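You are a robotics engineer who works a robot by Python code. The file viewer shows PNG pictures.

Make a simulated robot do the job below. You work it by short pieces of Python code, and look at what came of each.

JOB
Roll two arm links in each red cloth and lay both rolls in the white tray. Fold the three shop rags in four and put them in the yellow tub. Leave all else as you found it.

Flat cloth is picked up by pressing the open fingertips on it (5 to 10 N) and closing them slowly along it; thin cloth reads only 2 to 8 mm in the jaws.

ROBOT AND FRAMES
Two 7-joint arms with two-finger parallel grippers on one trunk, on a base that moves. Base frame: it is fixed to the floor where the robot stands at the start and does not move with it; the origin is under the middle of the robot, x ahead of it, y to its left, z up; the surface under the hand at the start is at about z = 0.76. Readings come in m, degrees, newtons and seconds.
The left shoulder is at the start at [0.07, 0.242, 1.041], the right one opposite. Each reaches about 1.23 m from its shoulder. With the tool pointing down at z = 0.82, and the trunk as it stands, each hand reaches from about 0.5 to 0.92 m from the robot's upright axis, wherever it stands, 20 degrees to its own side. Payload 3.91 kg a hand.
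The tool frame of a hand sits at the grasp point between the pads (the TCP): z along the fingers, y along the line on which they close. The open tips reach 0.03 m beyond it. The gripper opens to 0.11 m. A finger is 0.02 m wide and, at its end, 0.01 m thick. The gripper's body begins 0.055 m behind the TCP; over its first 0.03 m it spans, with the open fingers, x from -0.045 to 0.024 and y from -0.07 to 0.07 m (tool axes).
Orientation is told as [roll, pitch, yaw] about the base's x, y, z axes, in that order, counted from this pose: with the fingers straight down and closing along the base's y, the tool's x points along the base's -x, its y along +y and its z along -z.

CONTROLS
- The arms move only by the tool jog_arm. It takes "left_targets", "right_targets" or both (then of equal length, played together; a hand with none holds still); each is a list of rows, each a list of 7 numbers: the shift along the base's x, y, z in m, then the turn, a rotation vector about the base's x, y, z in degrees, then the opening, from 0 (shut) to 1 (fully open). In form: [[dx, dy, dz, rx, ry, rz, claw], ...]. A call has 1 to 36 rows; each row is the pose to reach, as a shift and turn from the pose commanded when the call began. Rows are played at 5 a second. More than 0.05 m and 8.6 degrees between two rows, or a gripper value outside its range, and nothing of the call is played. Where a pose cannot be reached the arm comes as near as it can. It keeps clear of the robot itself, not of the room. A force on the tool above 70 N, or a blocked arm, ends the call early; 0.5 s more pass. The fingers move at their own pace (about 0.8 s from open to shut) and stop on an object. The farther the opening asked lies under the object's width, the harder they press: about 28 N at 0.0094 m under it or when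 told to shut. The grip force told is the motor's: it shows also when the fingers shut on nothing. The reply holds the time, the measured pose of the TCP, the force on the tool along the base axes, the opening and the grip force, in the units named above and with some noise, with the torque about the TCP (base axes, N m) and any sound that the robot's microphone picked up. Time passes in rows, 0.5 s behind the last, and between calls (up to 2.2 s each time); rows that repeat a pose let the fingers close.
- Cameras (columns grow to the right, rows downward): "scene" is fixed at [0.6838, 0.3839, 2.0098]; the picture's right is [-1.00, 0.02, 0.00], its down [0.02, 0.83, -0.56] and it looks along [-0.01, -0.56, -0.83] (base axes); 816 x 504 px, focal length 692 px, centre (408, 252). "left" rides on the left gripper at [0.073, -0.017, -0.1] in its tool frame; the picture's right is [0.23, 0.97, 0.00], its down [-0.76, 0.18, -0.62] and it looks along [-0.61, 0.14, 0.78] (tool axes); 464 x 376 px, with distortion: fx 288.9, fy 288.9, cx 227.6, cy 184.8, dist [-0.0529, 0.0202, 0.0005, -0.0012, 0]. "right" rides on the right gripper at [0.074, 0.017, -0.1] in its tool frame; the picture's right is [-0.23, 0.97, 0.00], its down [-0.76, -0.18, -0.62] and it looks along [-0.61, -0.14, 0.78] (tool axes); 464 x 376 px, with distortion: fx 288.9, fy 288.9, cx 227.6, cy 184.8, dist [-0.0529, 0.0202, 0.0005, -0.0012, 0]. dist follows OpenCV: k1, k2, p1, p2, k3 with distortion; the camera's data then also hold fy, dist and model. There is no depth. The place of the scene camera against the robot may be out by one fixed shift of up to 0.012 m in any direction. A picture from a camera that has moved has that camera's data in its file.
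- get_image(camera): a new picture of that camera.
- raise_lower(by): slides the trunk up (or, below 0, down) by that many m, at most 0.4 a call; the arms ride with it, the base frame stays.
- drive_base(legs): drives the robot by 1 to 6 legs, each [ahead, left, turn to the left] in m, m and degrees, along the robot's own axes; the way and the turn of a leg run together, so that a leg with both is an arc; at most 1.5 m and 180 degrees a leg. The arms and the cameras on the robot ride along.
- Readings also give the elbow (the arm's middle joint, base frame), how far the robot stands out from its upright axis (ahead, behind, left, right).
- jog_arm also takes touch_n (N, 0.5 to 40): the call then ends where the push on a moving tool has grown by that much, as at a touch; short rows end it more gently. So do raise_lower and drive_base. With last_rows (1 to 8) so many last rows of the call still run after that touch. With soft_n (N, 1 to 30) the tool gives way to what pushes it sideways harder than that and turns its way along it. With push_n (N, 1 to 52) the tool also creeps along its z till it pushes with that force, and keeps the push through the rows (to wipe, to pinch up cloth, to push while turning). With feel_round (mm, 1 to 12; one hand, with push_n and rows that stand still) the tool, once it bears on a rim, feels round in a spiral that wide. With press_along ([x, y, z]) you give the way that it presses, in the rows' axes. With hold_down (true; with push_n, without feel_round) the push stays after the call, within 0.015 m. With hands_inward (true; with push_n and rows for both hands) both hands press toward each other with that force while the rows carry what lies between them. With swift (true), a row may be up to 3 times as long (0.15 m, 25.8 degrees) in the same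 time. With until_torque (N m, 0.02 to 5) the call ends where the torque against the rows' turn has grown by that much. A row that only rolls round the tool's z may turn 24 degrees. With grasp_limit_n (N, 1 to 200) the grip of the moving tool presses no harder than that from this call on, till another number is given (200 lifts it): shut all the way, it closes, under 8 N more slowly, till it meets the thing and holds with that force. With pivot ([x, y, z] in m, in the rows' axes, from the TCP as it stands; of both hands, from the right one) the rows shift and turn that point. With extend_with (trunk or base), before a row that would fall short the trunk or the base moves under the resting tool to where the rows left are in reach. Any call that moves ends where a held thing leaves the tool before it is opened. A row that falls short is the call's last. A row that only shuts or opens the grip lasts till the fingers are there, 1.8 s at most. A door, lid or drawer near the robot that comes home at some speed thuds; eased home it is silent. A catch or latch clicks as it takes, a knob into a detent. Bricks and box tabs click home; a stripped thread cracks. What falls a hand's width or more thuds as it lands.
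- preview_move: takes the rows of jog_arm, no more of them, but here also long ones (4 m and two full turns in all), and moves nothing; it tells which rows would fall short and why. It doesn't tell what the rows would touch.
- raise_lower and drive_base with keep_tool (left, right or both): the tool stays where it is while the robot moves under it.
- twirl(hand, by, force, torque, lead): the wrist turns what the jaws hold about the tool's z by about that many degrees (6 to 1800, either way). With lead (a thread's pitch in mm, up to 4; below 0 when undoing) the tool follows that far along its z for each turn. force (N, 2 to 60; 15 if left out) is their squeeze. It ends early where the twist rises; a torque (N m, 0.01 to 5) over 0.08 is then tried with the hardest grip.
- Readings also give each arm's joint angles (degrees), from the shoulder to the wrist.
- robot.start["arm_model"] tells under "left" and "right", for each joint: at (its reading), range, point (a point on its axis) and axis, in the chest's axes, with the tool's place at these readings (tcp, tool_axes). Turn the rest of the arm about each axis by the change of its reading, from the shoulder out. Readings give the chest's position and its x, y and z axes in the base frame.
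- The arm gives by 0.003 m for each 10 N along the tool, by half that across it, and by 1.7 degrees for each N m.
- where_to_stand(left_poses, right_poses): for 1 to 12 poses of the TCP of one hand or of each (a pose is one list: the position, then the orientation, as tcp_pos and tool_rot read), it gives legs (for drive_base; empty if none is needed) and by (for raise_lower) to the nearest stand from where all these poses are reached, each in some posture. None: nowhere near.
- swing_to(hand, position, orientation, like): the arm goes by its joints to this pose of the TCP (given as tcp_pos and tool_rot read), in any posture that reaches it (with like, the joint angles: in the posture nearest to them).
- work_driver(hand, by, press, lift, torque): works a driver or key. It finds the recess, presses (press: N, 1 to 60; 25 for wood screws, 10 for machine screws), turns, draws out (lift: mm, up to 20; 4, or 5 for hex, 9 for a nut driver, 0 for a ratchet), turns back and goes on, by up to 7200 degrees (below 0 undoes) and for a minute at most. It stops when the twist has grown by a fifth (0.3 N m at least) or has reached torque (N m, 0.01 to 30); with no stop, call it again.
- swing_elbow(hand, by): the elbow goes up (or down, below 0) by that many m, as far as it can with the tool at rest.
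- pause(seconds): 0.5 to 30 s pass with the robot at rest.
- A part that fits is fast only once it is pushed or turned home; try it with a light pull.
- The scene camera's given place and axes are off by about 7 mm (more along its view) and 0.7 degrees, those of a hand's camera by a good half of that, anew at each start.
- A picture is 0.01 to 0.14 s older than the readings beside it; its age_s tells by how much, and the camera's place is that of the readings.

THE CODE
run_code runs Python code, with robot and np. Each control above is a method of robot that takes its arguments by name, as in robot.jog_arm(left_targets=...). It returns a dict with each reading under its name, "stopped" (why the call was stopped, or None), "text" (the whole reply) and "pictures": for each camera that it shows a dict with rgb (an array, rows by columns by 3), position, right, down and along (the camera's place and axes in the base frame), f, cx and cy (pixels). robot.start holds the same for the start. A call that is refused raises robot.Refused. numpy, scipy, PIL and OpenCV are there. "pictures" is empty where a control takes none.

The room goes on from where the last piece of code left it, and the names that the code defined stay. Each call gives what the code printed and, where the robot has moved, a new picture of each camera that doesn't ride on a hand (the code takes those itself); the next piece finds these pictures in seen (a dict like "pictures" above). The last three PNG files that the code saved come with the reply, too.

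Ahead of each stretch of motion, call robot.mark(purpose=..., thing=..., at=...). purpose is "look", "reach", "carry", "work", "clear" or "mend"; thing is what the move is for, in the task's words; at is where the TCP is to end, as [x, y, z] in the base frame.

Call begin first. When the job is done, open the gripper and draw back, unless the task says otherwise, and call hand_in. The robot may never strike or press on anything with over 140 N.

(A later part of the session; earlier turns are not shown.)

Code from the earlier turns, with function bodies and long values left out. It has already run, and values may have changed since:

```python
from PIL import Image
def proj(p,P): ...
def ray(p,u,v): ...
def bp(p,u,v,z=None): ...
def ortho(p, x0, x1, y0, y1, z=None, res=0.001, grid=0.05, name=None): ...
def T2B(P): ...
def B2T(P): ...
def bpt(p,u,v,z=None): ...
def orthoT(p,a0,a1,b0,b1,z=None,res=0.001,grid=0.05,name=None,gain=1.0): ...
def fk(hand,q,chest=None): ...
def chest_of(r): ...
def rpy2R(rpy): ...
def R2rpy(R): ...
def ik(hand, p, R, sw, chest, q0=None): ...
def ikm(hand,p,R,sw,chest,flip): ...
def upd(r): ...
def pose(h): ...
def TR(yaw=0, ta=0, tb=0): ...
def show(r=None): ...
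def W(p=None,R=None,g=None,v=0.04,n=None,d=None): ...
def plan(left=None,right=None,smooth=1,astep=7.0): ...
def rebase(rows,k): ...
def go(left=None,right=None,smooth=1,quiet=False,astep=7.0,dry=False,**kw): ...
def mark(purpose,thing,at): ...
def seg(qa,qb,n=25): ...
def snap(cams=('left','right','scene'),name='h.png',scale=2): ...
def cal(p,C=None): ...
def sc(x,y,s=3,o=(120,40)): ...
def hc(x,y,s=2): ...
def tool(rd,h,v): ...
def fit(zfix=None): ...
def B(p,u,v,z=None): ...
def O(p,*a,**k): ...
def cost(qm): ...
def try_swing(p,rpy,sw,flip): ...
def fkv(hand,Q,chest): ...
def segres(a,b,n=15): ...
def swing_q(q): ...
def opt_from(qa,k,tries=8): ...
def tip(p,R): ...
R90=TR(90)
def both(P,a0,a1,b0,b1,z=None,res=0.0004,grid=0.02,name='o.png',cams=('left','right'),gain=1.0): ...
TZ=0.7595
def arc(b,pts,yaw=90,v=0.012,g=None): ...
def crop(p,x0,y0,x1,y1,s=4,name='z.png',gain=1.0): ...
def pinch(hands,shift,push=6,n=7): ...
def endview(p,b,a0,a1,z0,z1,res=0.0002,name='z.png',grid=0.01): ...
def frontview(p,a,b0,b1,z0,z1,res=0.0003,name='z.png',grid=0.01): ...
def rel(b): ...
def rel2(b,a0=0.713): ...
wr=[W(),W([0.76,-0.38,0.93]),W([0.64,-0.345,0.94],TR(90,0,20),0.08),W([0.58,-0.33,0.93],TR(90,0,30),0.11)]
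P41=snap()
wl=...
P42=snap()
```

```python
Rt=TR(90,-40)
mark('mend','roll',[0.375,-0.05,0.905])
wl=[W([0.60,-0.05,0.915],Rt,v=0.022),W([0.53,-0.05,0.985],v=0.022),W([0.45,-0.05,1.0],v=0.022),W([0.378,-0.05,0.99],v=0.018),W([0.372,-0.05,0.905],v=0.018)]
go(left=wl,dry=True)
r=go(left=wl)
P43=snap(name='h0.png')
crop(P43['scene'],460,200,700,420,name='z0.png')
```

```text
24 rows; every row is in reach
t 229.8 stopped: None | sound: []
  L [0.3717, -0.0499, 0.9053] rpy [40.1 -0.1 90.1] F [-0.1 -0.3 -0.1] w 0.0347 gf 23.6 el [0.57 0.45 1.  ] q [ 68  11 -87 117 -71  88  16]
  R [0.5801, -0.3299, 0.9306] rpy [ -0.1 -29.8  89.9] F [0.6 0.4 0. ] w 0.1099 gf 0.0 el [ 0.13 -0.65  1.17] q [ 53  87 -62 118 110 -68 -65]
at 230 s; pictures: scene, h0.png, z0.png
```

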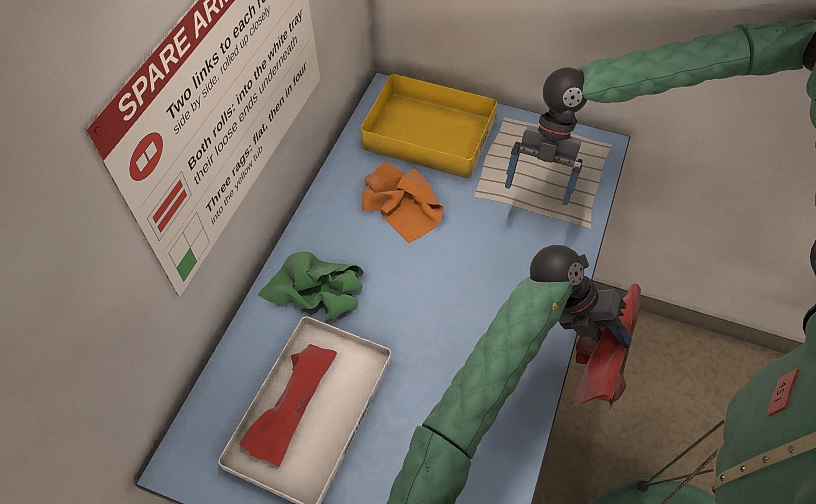

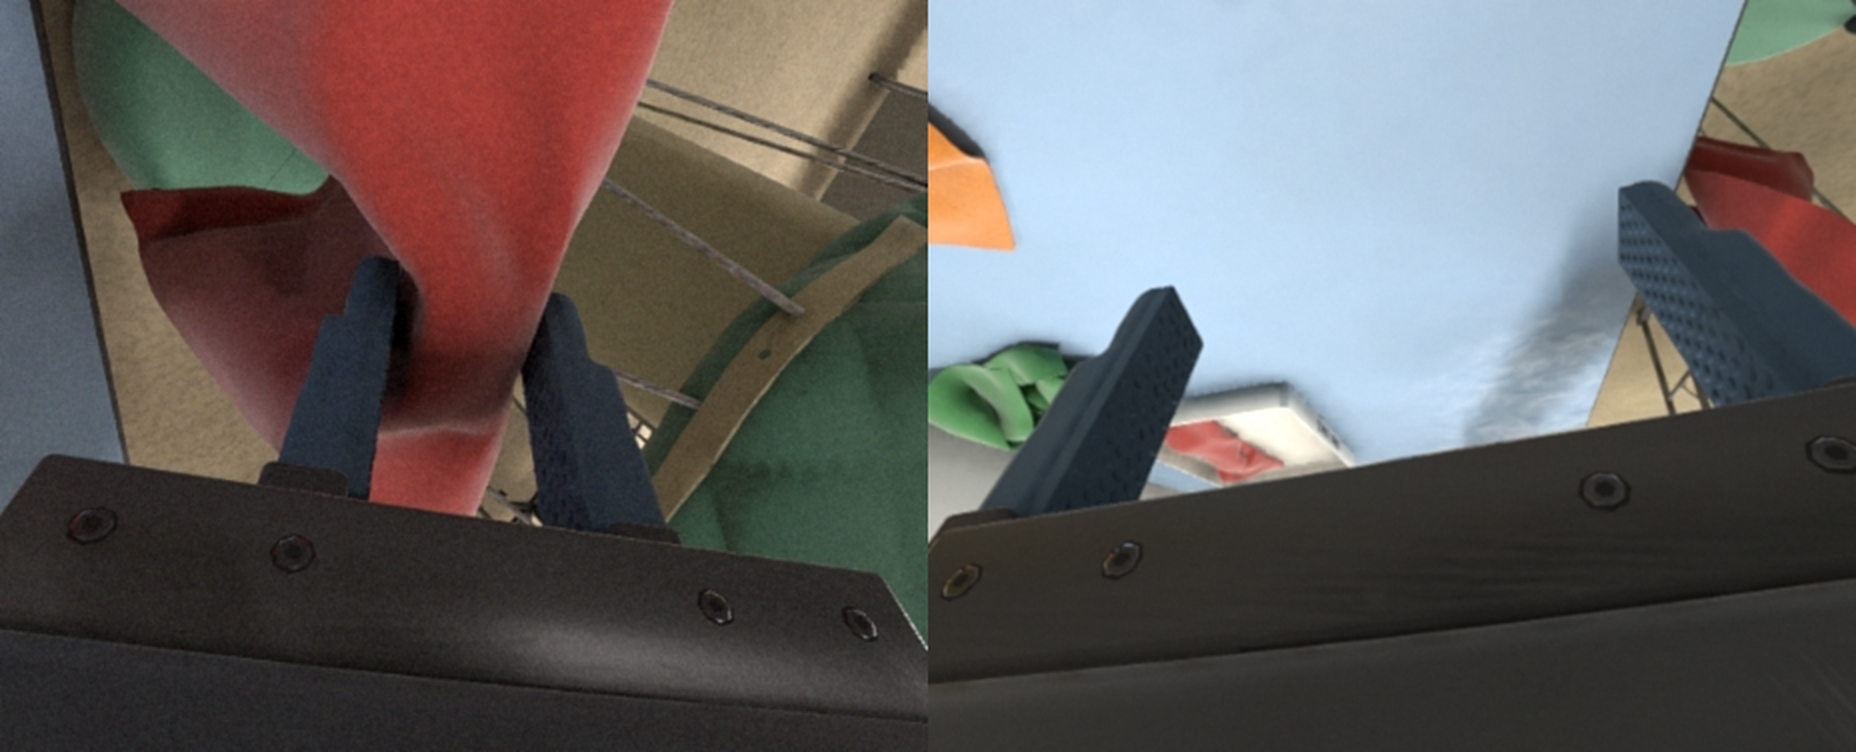

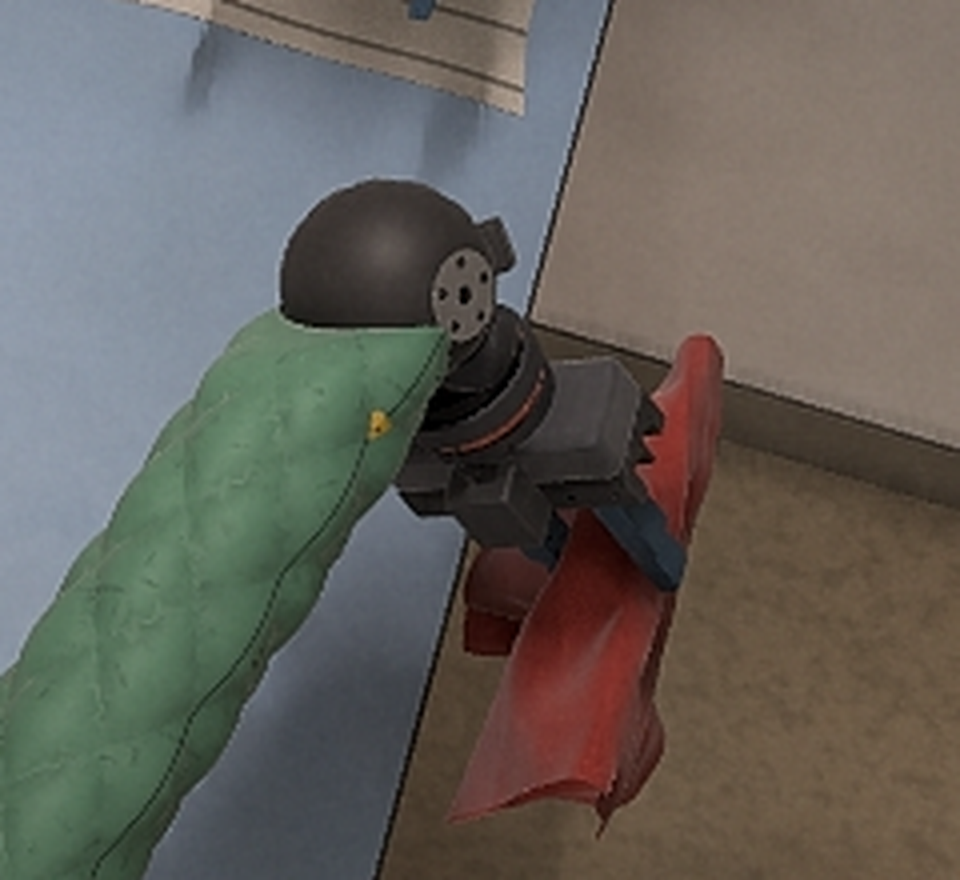

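```python
mark('mend','roll',[0.665,-0.05,0.832])
wl=[W([0.43,-0.05,0.885],v=0.015),W([0.49,-0.05,0.868],v=0.015),W([0.56,-0.05,0.852],v=0.015),W([0.62,-0.05,0.84],v=0.015),W([0.665,-0.05,0.832],v=0.012)]
r=go(left=wl)
P44=snap()
crop(P44['scene'],380,200,620,420)
both(P44,0.42,0.72,-0.22,0.12,z=TZ+0.004,cams=('scene','right'),res=0.0004,gain=1.2)
```

```text
t 235.6 stopped: None | sound: []
  L [0.6651, -0.0503, 0.8321] rpy [40.1  0.  90.1] F [-0.2 -0.4 -0.2] w 0.0347 gf 24.3 el [0.58 0.41 1.02] q [ 71   8 -86  79 -71 100 -17]
  R [0.5802, -0.3299, 0.9306] rpy [ -0.1 -29.8  89.9] F [ 0.6  0.4 -0.1] w 0.1099 gf 0.0 el [ 0.13 -0.65  1.17] q [ 53  87 -62 119 110 -68 -65]
at 236 s; pictures: scene, h.png, z.png, o.png
```

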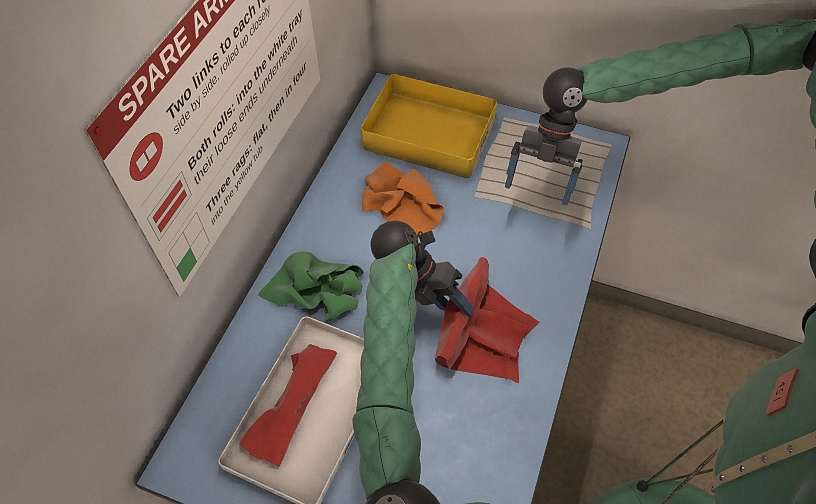

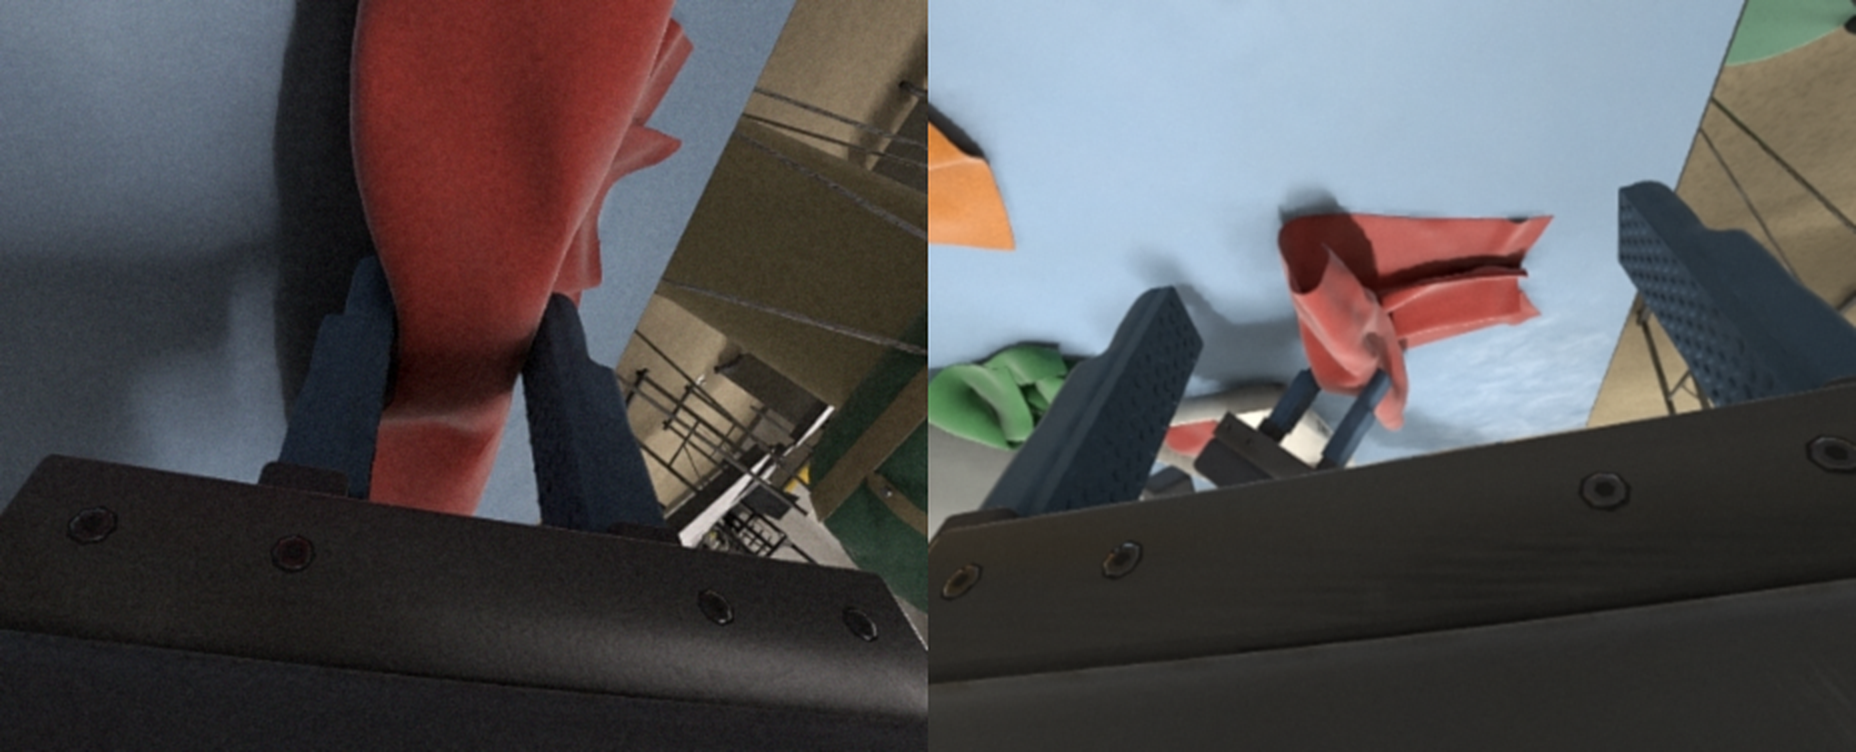

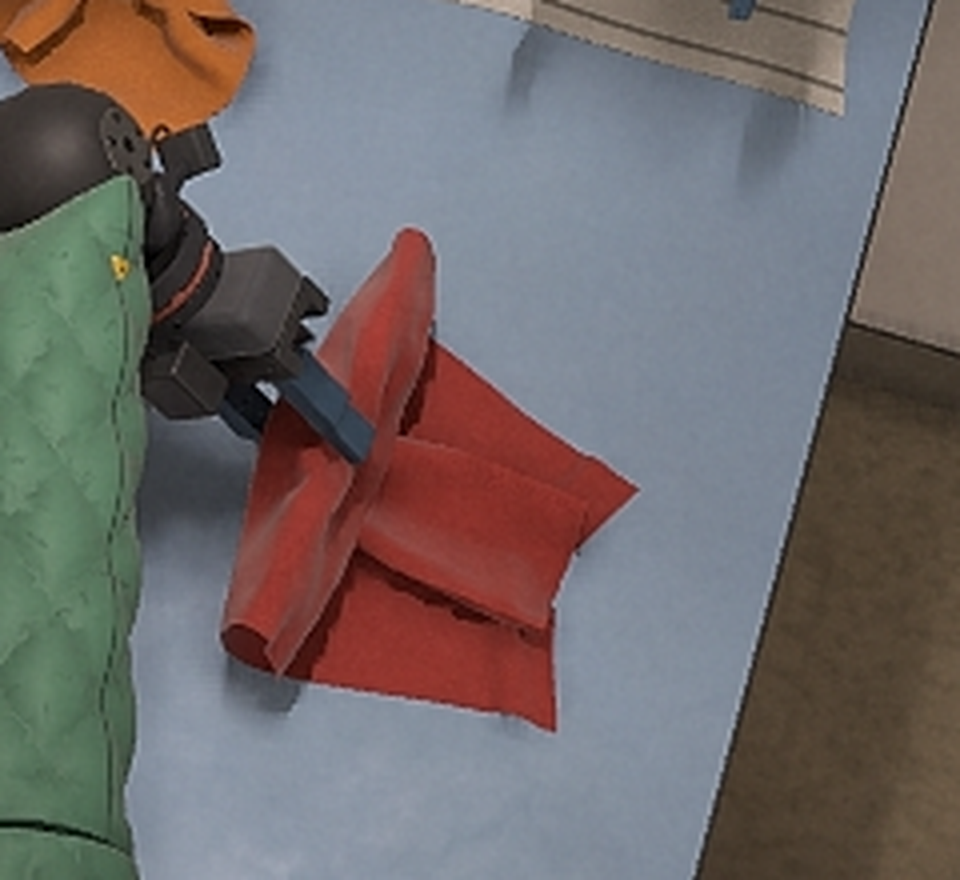

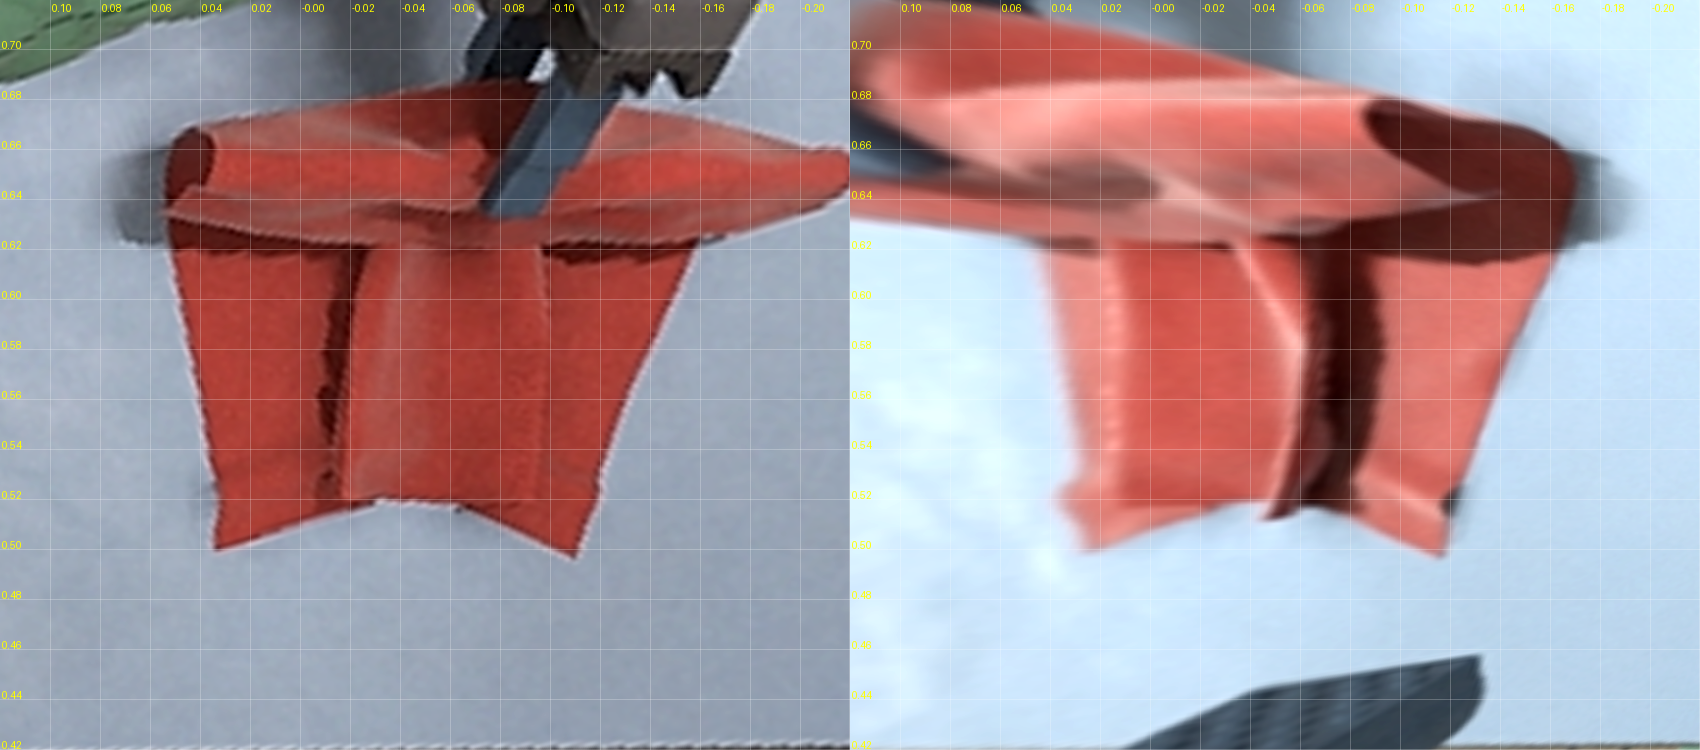

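```python
mark('mend','roll',[0.642,-0.05,0.80])
r=go(left=[W([0.66,-0.05,0.818],TR(90,-25),v=0.012),W([0.647,-0.05,0.808],R90,v=0.008)],right=[W([0.55,-0.24,0.90],TR(80,0,14),0.06),W([0.518,-0.14,0.86],TR(70),0.027)],quiet=True)
r=go(left=[W(d=[0,0,-0.016],v=0.003)],smooth=0,touch_n=2.5)
mark('mend','red cloth',[0.52,0.06,0.85])
r=go(left=[W(g=0.058,n=4),W(d=[0,0,0.055],v=0.02),W([0.60,0.04,0.865],TR(95),0.04,v=0.03),W([0.523,0.065,0.85],TR(98),0.027,v=0.03)],right=[W(),W(),W([0.518,-0.125,0.85]),W([0.518,-0.115,0.84])])
P45=snap()
both(P45,0.44,0.72,-0.22,0.12,z=TZ+0.003,cams=('scene','right'),res=0.0004,gain=1.2)
O(P45['left'],0.44,0.72,-0.22,0.12,z=TZ+0.003,res=0.0004,grid=0.02,name='l.png',gain=1.3)
```

```text
t 239.1 stopped: stopped in row 1 (left hand): the force on the tool changed by as much as was asked; the commanded pose now lies on the row's line, as far along as the tool got | sound: []
  L [0.6451, -0.0503, 0.8074] rpy [-0.  -0.2 89.9] F [-2.8 -0.   0.4] w 0.0347 gf 23.9 el [0.59 0.45 1.07] q [  77   12  -96   99 -104   84   -1]
  R [0.5181, -0.1406, 0.8605] rpy [ 0.  -0.2 70. ] F [0.5 0.2 0.2] w 0.0261 gf 0.0 el [ 0.29 -0.59  1.06] q [ 57  66 -72 136  71 -90  -2]
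t 242.7 stopped: None | sound: []
  L [0.5246, 0.0657, 0.8502] rpy [-0.3  0.1 97.8] F [-0.3 -0.   0. ] w 0.0271 gf 0.0 el [0.56 0.57 1.08] q [  77   24  -95  123 -106   88   18]
  R [0.5178, -0.1148, 0.8401] rpy [ 0.  -0.2 70. ] F [0.2 0.1 0.2] w 0.0261 gf 0.1 el [ 0.31 -0.57  1.04] q [ 56  62 -73 135  69 -91   0]
at 243 s; pictures: scene, h.png, o.png, l.png
```

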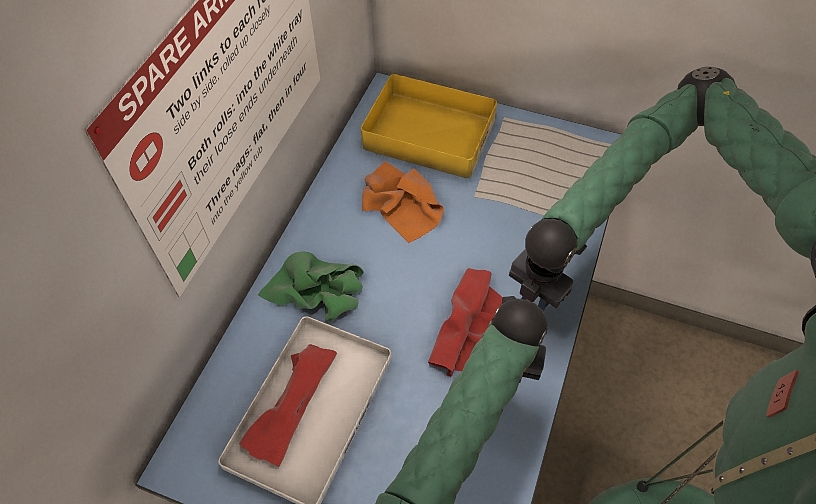

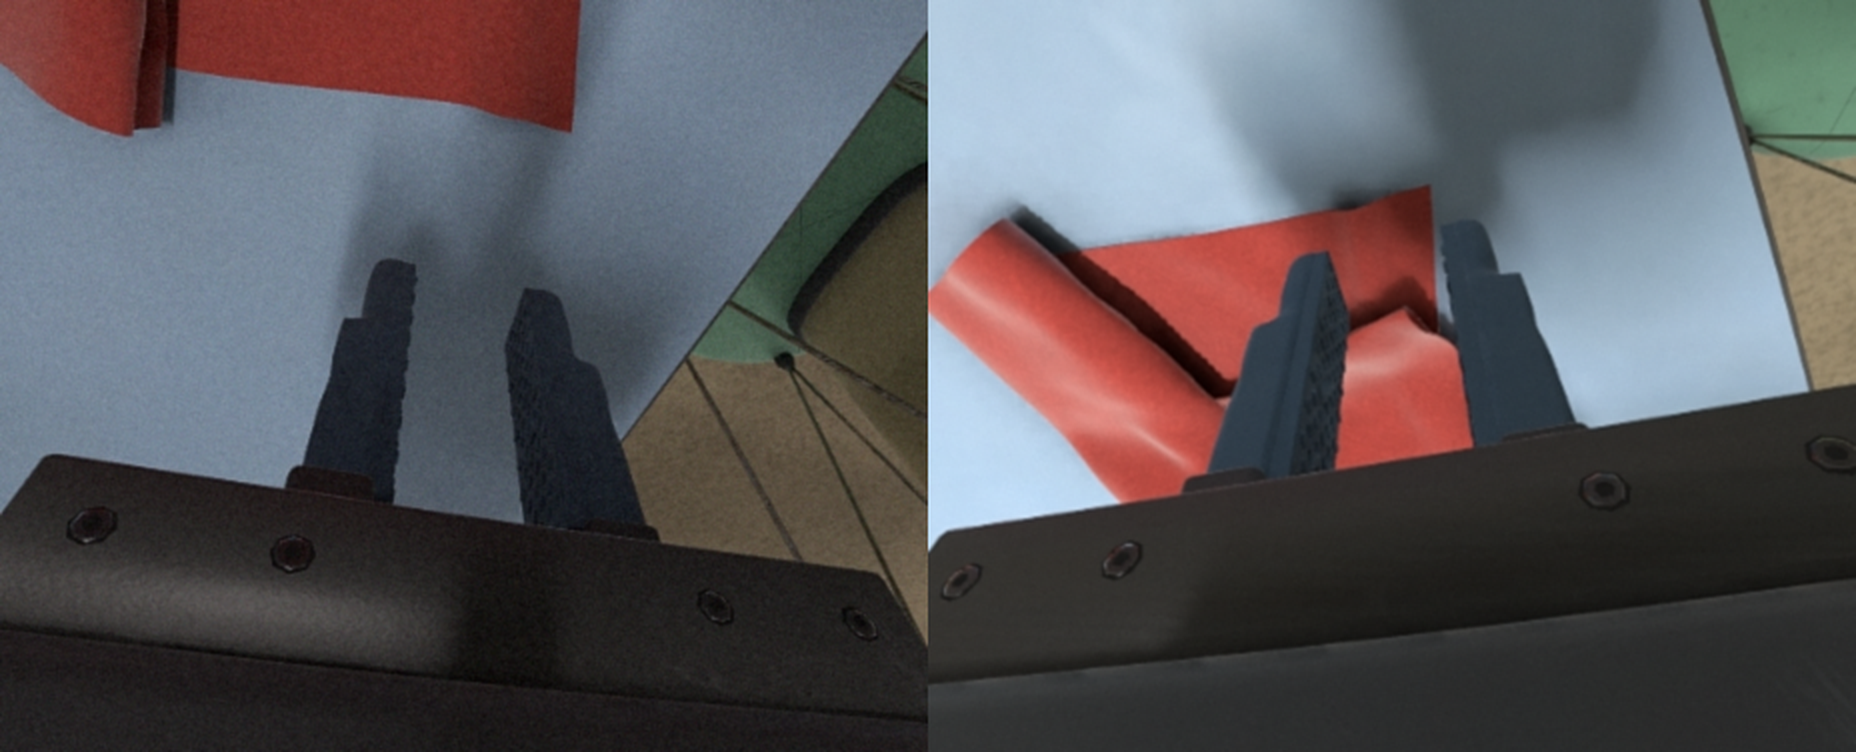

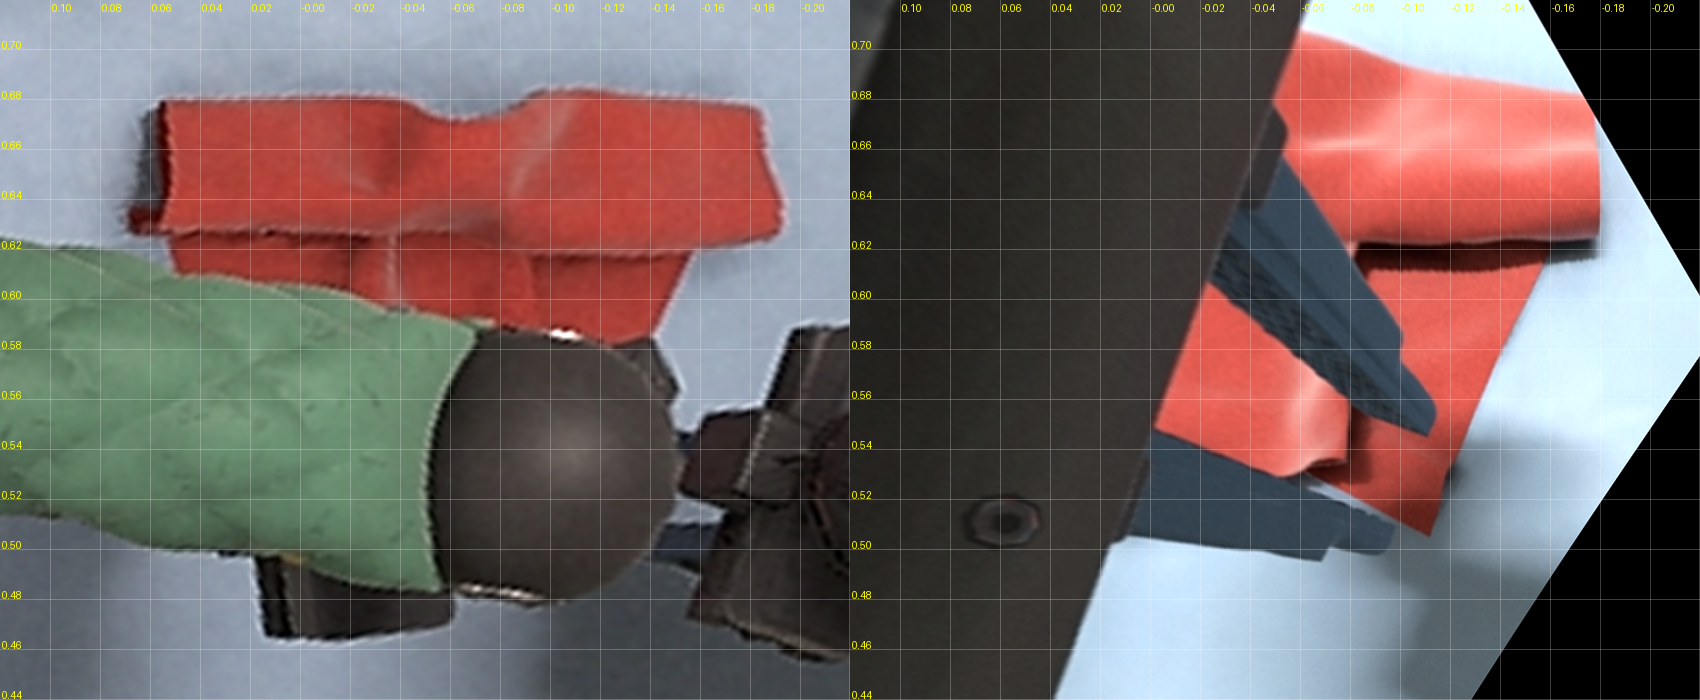

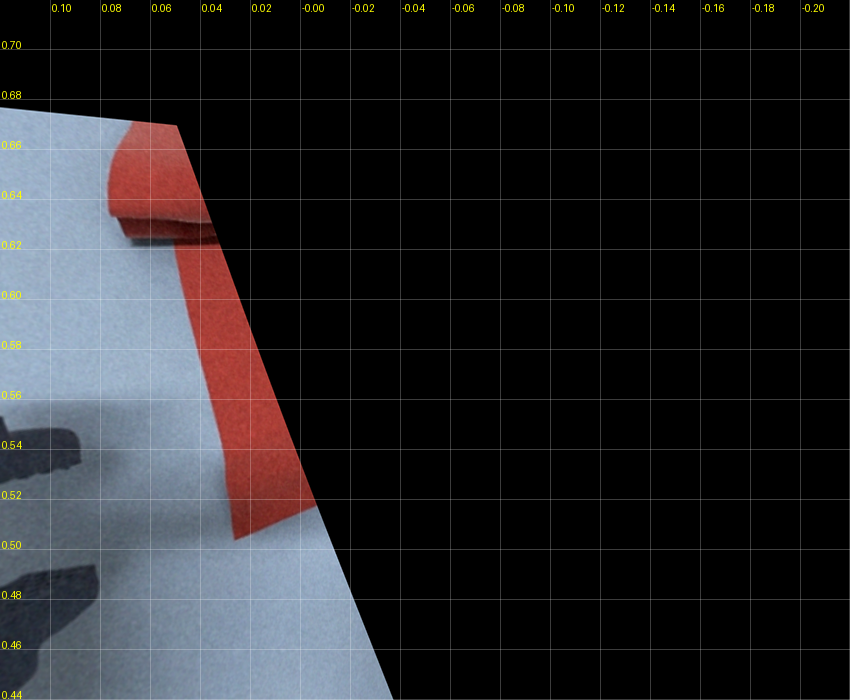

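```python
def dirv(yaw): return np.array([np.sin(np.radians(yaw)),-np.cos(np.radians(yaw)),0])  # -tool y
mark('mend','red cloth',[0.526,-0.1075,0.792])
r=go(right=[W([0.526,-0.1075,0.812],TR(68),v=0.015),W([0.526,-0.1075,0.7932],v=0.008)],quiet=True)
r=pinch(('right',),0.008*dirv(68),n=6)
if r['right_grip_width']>0.0008:
    mark('mend','red cloth',[0.527,-0.168,0.805])
    r=go(right=[W(d=[0,-0.005,0.012],v=0.008),W([0.527,-0.168,0.805],R90,v=0.015)],left=[W(),W([0.5245,0.022,0.83],TR(105),v=0.015)])
    P46=snap()
    both(P46,0.44,0.72,-0.22,0.12,z=TZ+0.003,cams=('left','right'),res=0.0004,gain=1.2)
```

```text
t 247.1 stopped: None | sound: []
  L [0.5249, 0.0656, 0.8503] rpy [-0.3  0.1 97.8] F [-0.4  0.1 -0.1] w 0.0271 gf 0.1 el [0.56 0.57 1.08] q [  77   24  -95  123 -106   88   17]
  R [0.533, -0.11, 0.7916] rpy [ 0.1 -0.1 68. ] F [-0.6 -1.   6.8] w 0.0017 gf 27.6 el [ 0.31 -0.56  1.02] q [ 53  60 -75 131  64 -88   1]
t 248.8 stopped: None | sound: []
  L [0.5243, 0.0219, 0.8299] rpy [ -0.    0.1 105. ] F [-0.4  0.3  0.1] w 0.0271 gf 0.2 el [0.57 0.52 1.06] q [  76   20  -96  119 -108   88   26]
  R [0.527, -0.1684, 0.8026] rpy [-0.1  0.1 90. ] F [0.6 0.2 0.4] w 0.0017 gf 28.1 el [ 0.27 -0.6   1.06] q [ 54  67 -76 132  67 -85 -26]
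at 249 s; pictures: scene, h.png, o.png
```

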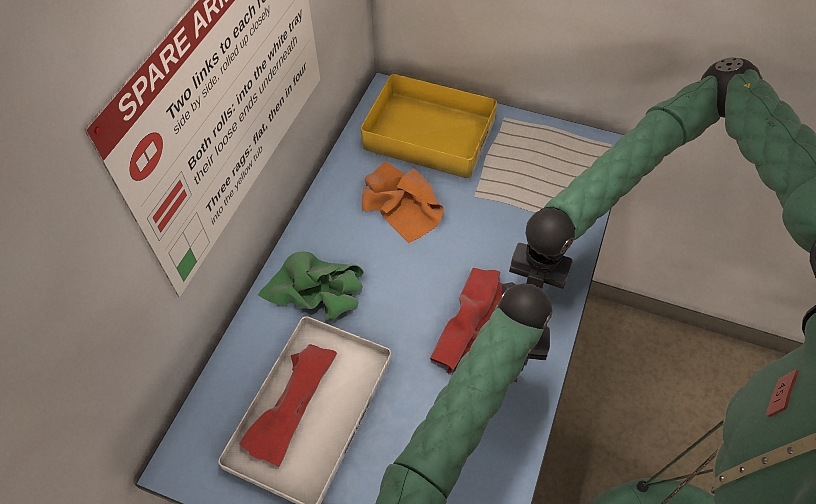

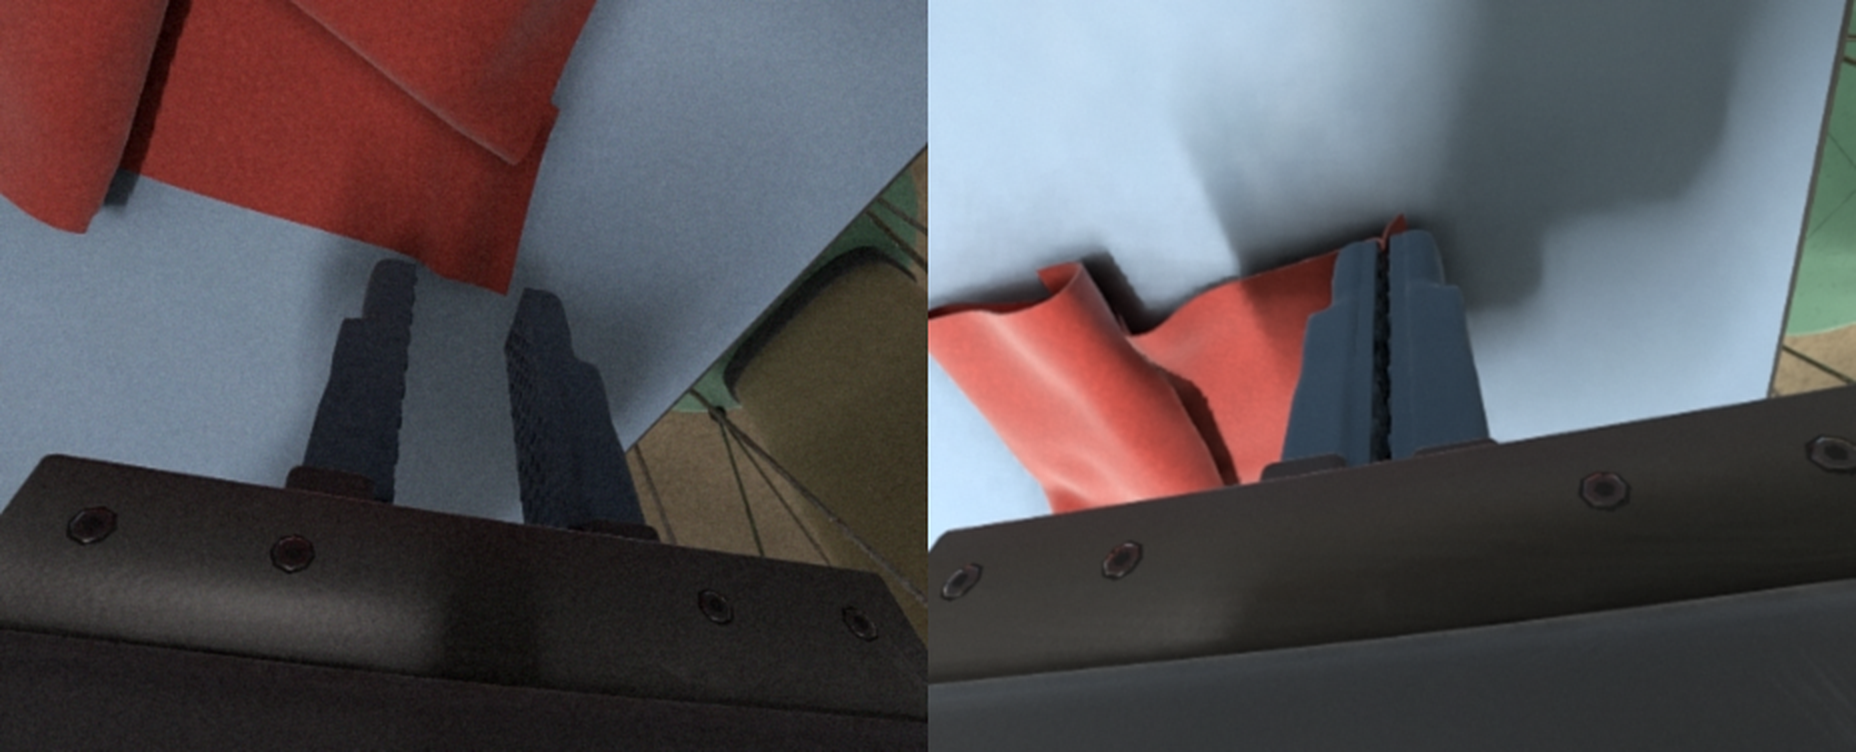

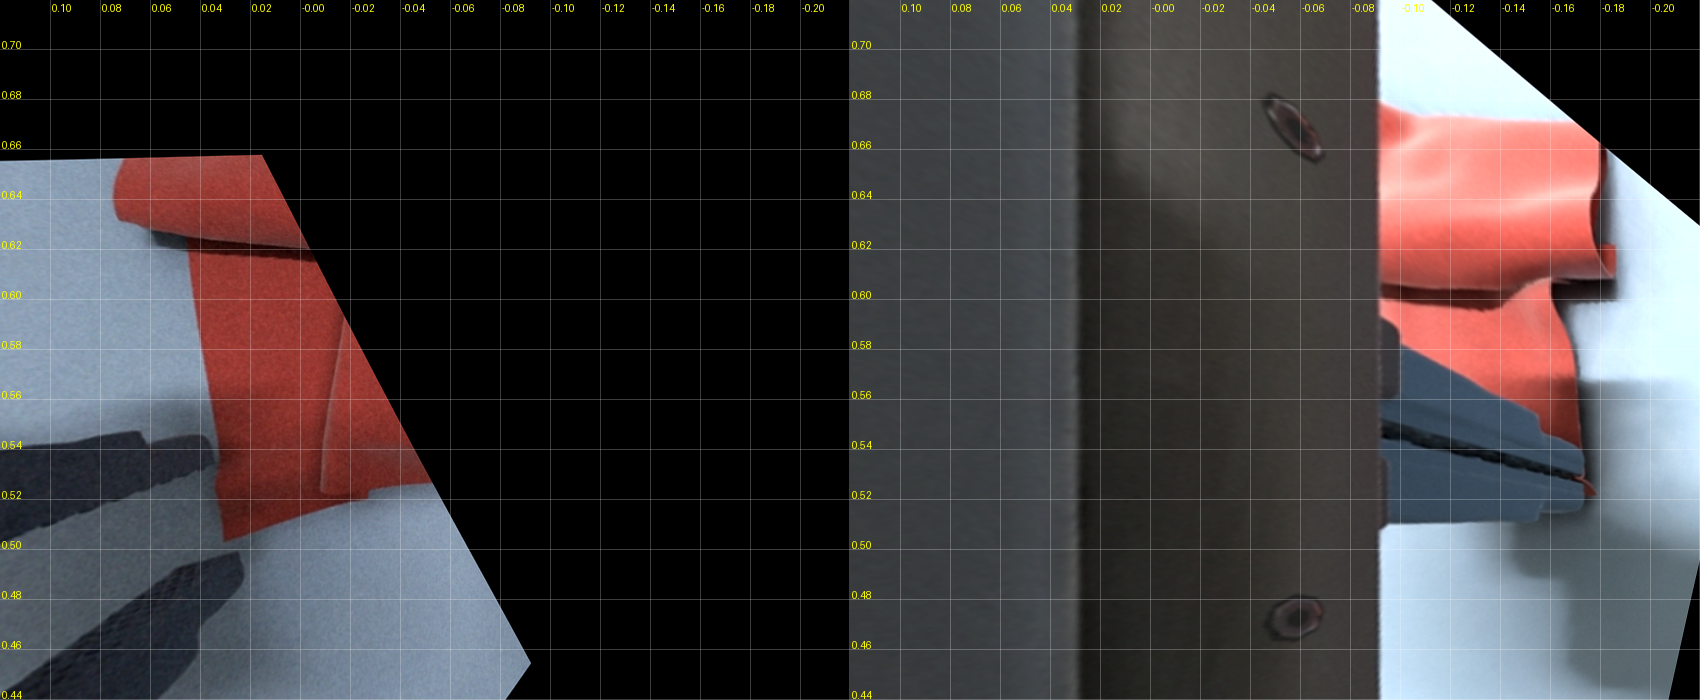

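```python
show()
P=snap()
```

```text
t 248.8 stopped: None | sound: []
  L [0.5243, 0.0219, 0.8299] rpy [ -0.    0.1 105. ] F [-0.4  0.3  0.1] w 0.0271 gf 0.2 el [0.57 0.52 1.06] q [  76   20  -96  119 -108   88   26]
  R [0.527, -0.1684, 0.8026] rpy [-0.1  0.1 90. ] F [0.6 0.2 0.4] w 0.0017 gf 28.1 el [ 0.27 -0.6   1.06] q [ 54  67 -76 132  67 -85 -26]
at 249 s; pictures: h.png
```

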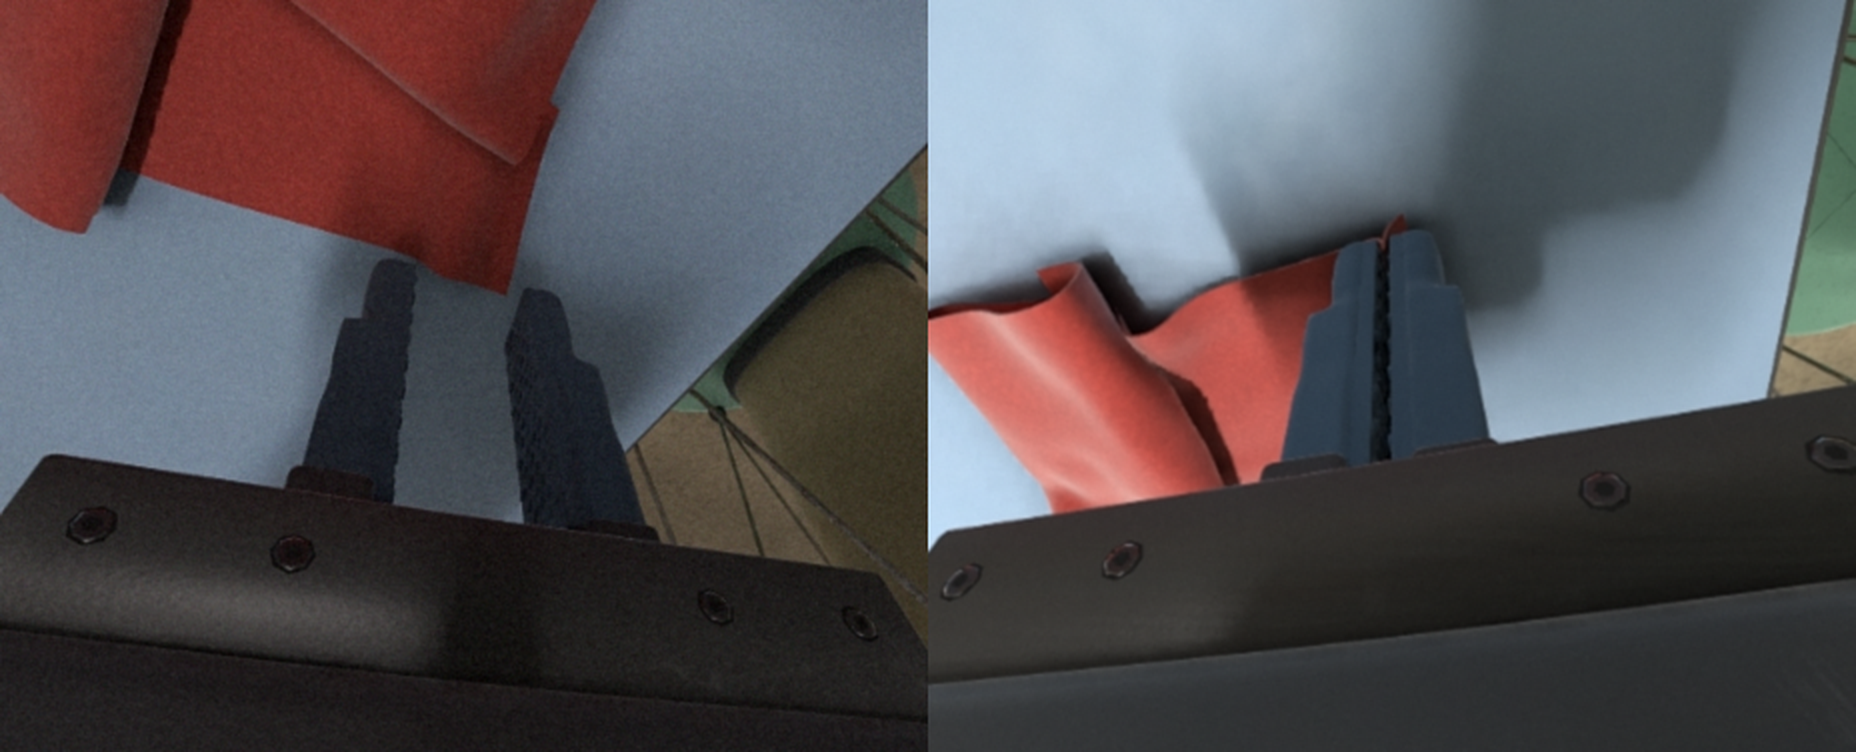

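```python
O(P['scene'],0.38,1.12,-0.72,0.48,res=0.001,grid=0.05,name='s.png')
both(P,0.46,0.74,-0.24,0.14,res=0.0004)
Image.fromarray(P['scene']['rgb']).resize((1632,1008),Image.LANCZOS).save('sc.png')
```

```text
at 249 s; pictures: s.png, o.png, sc.png
```

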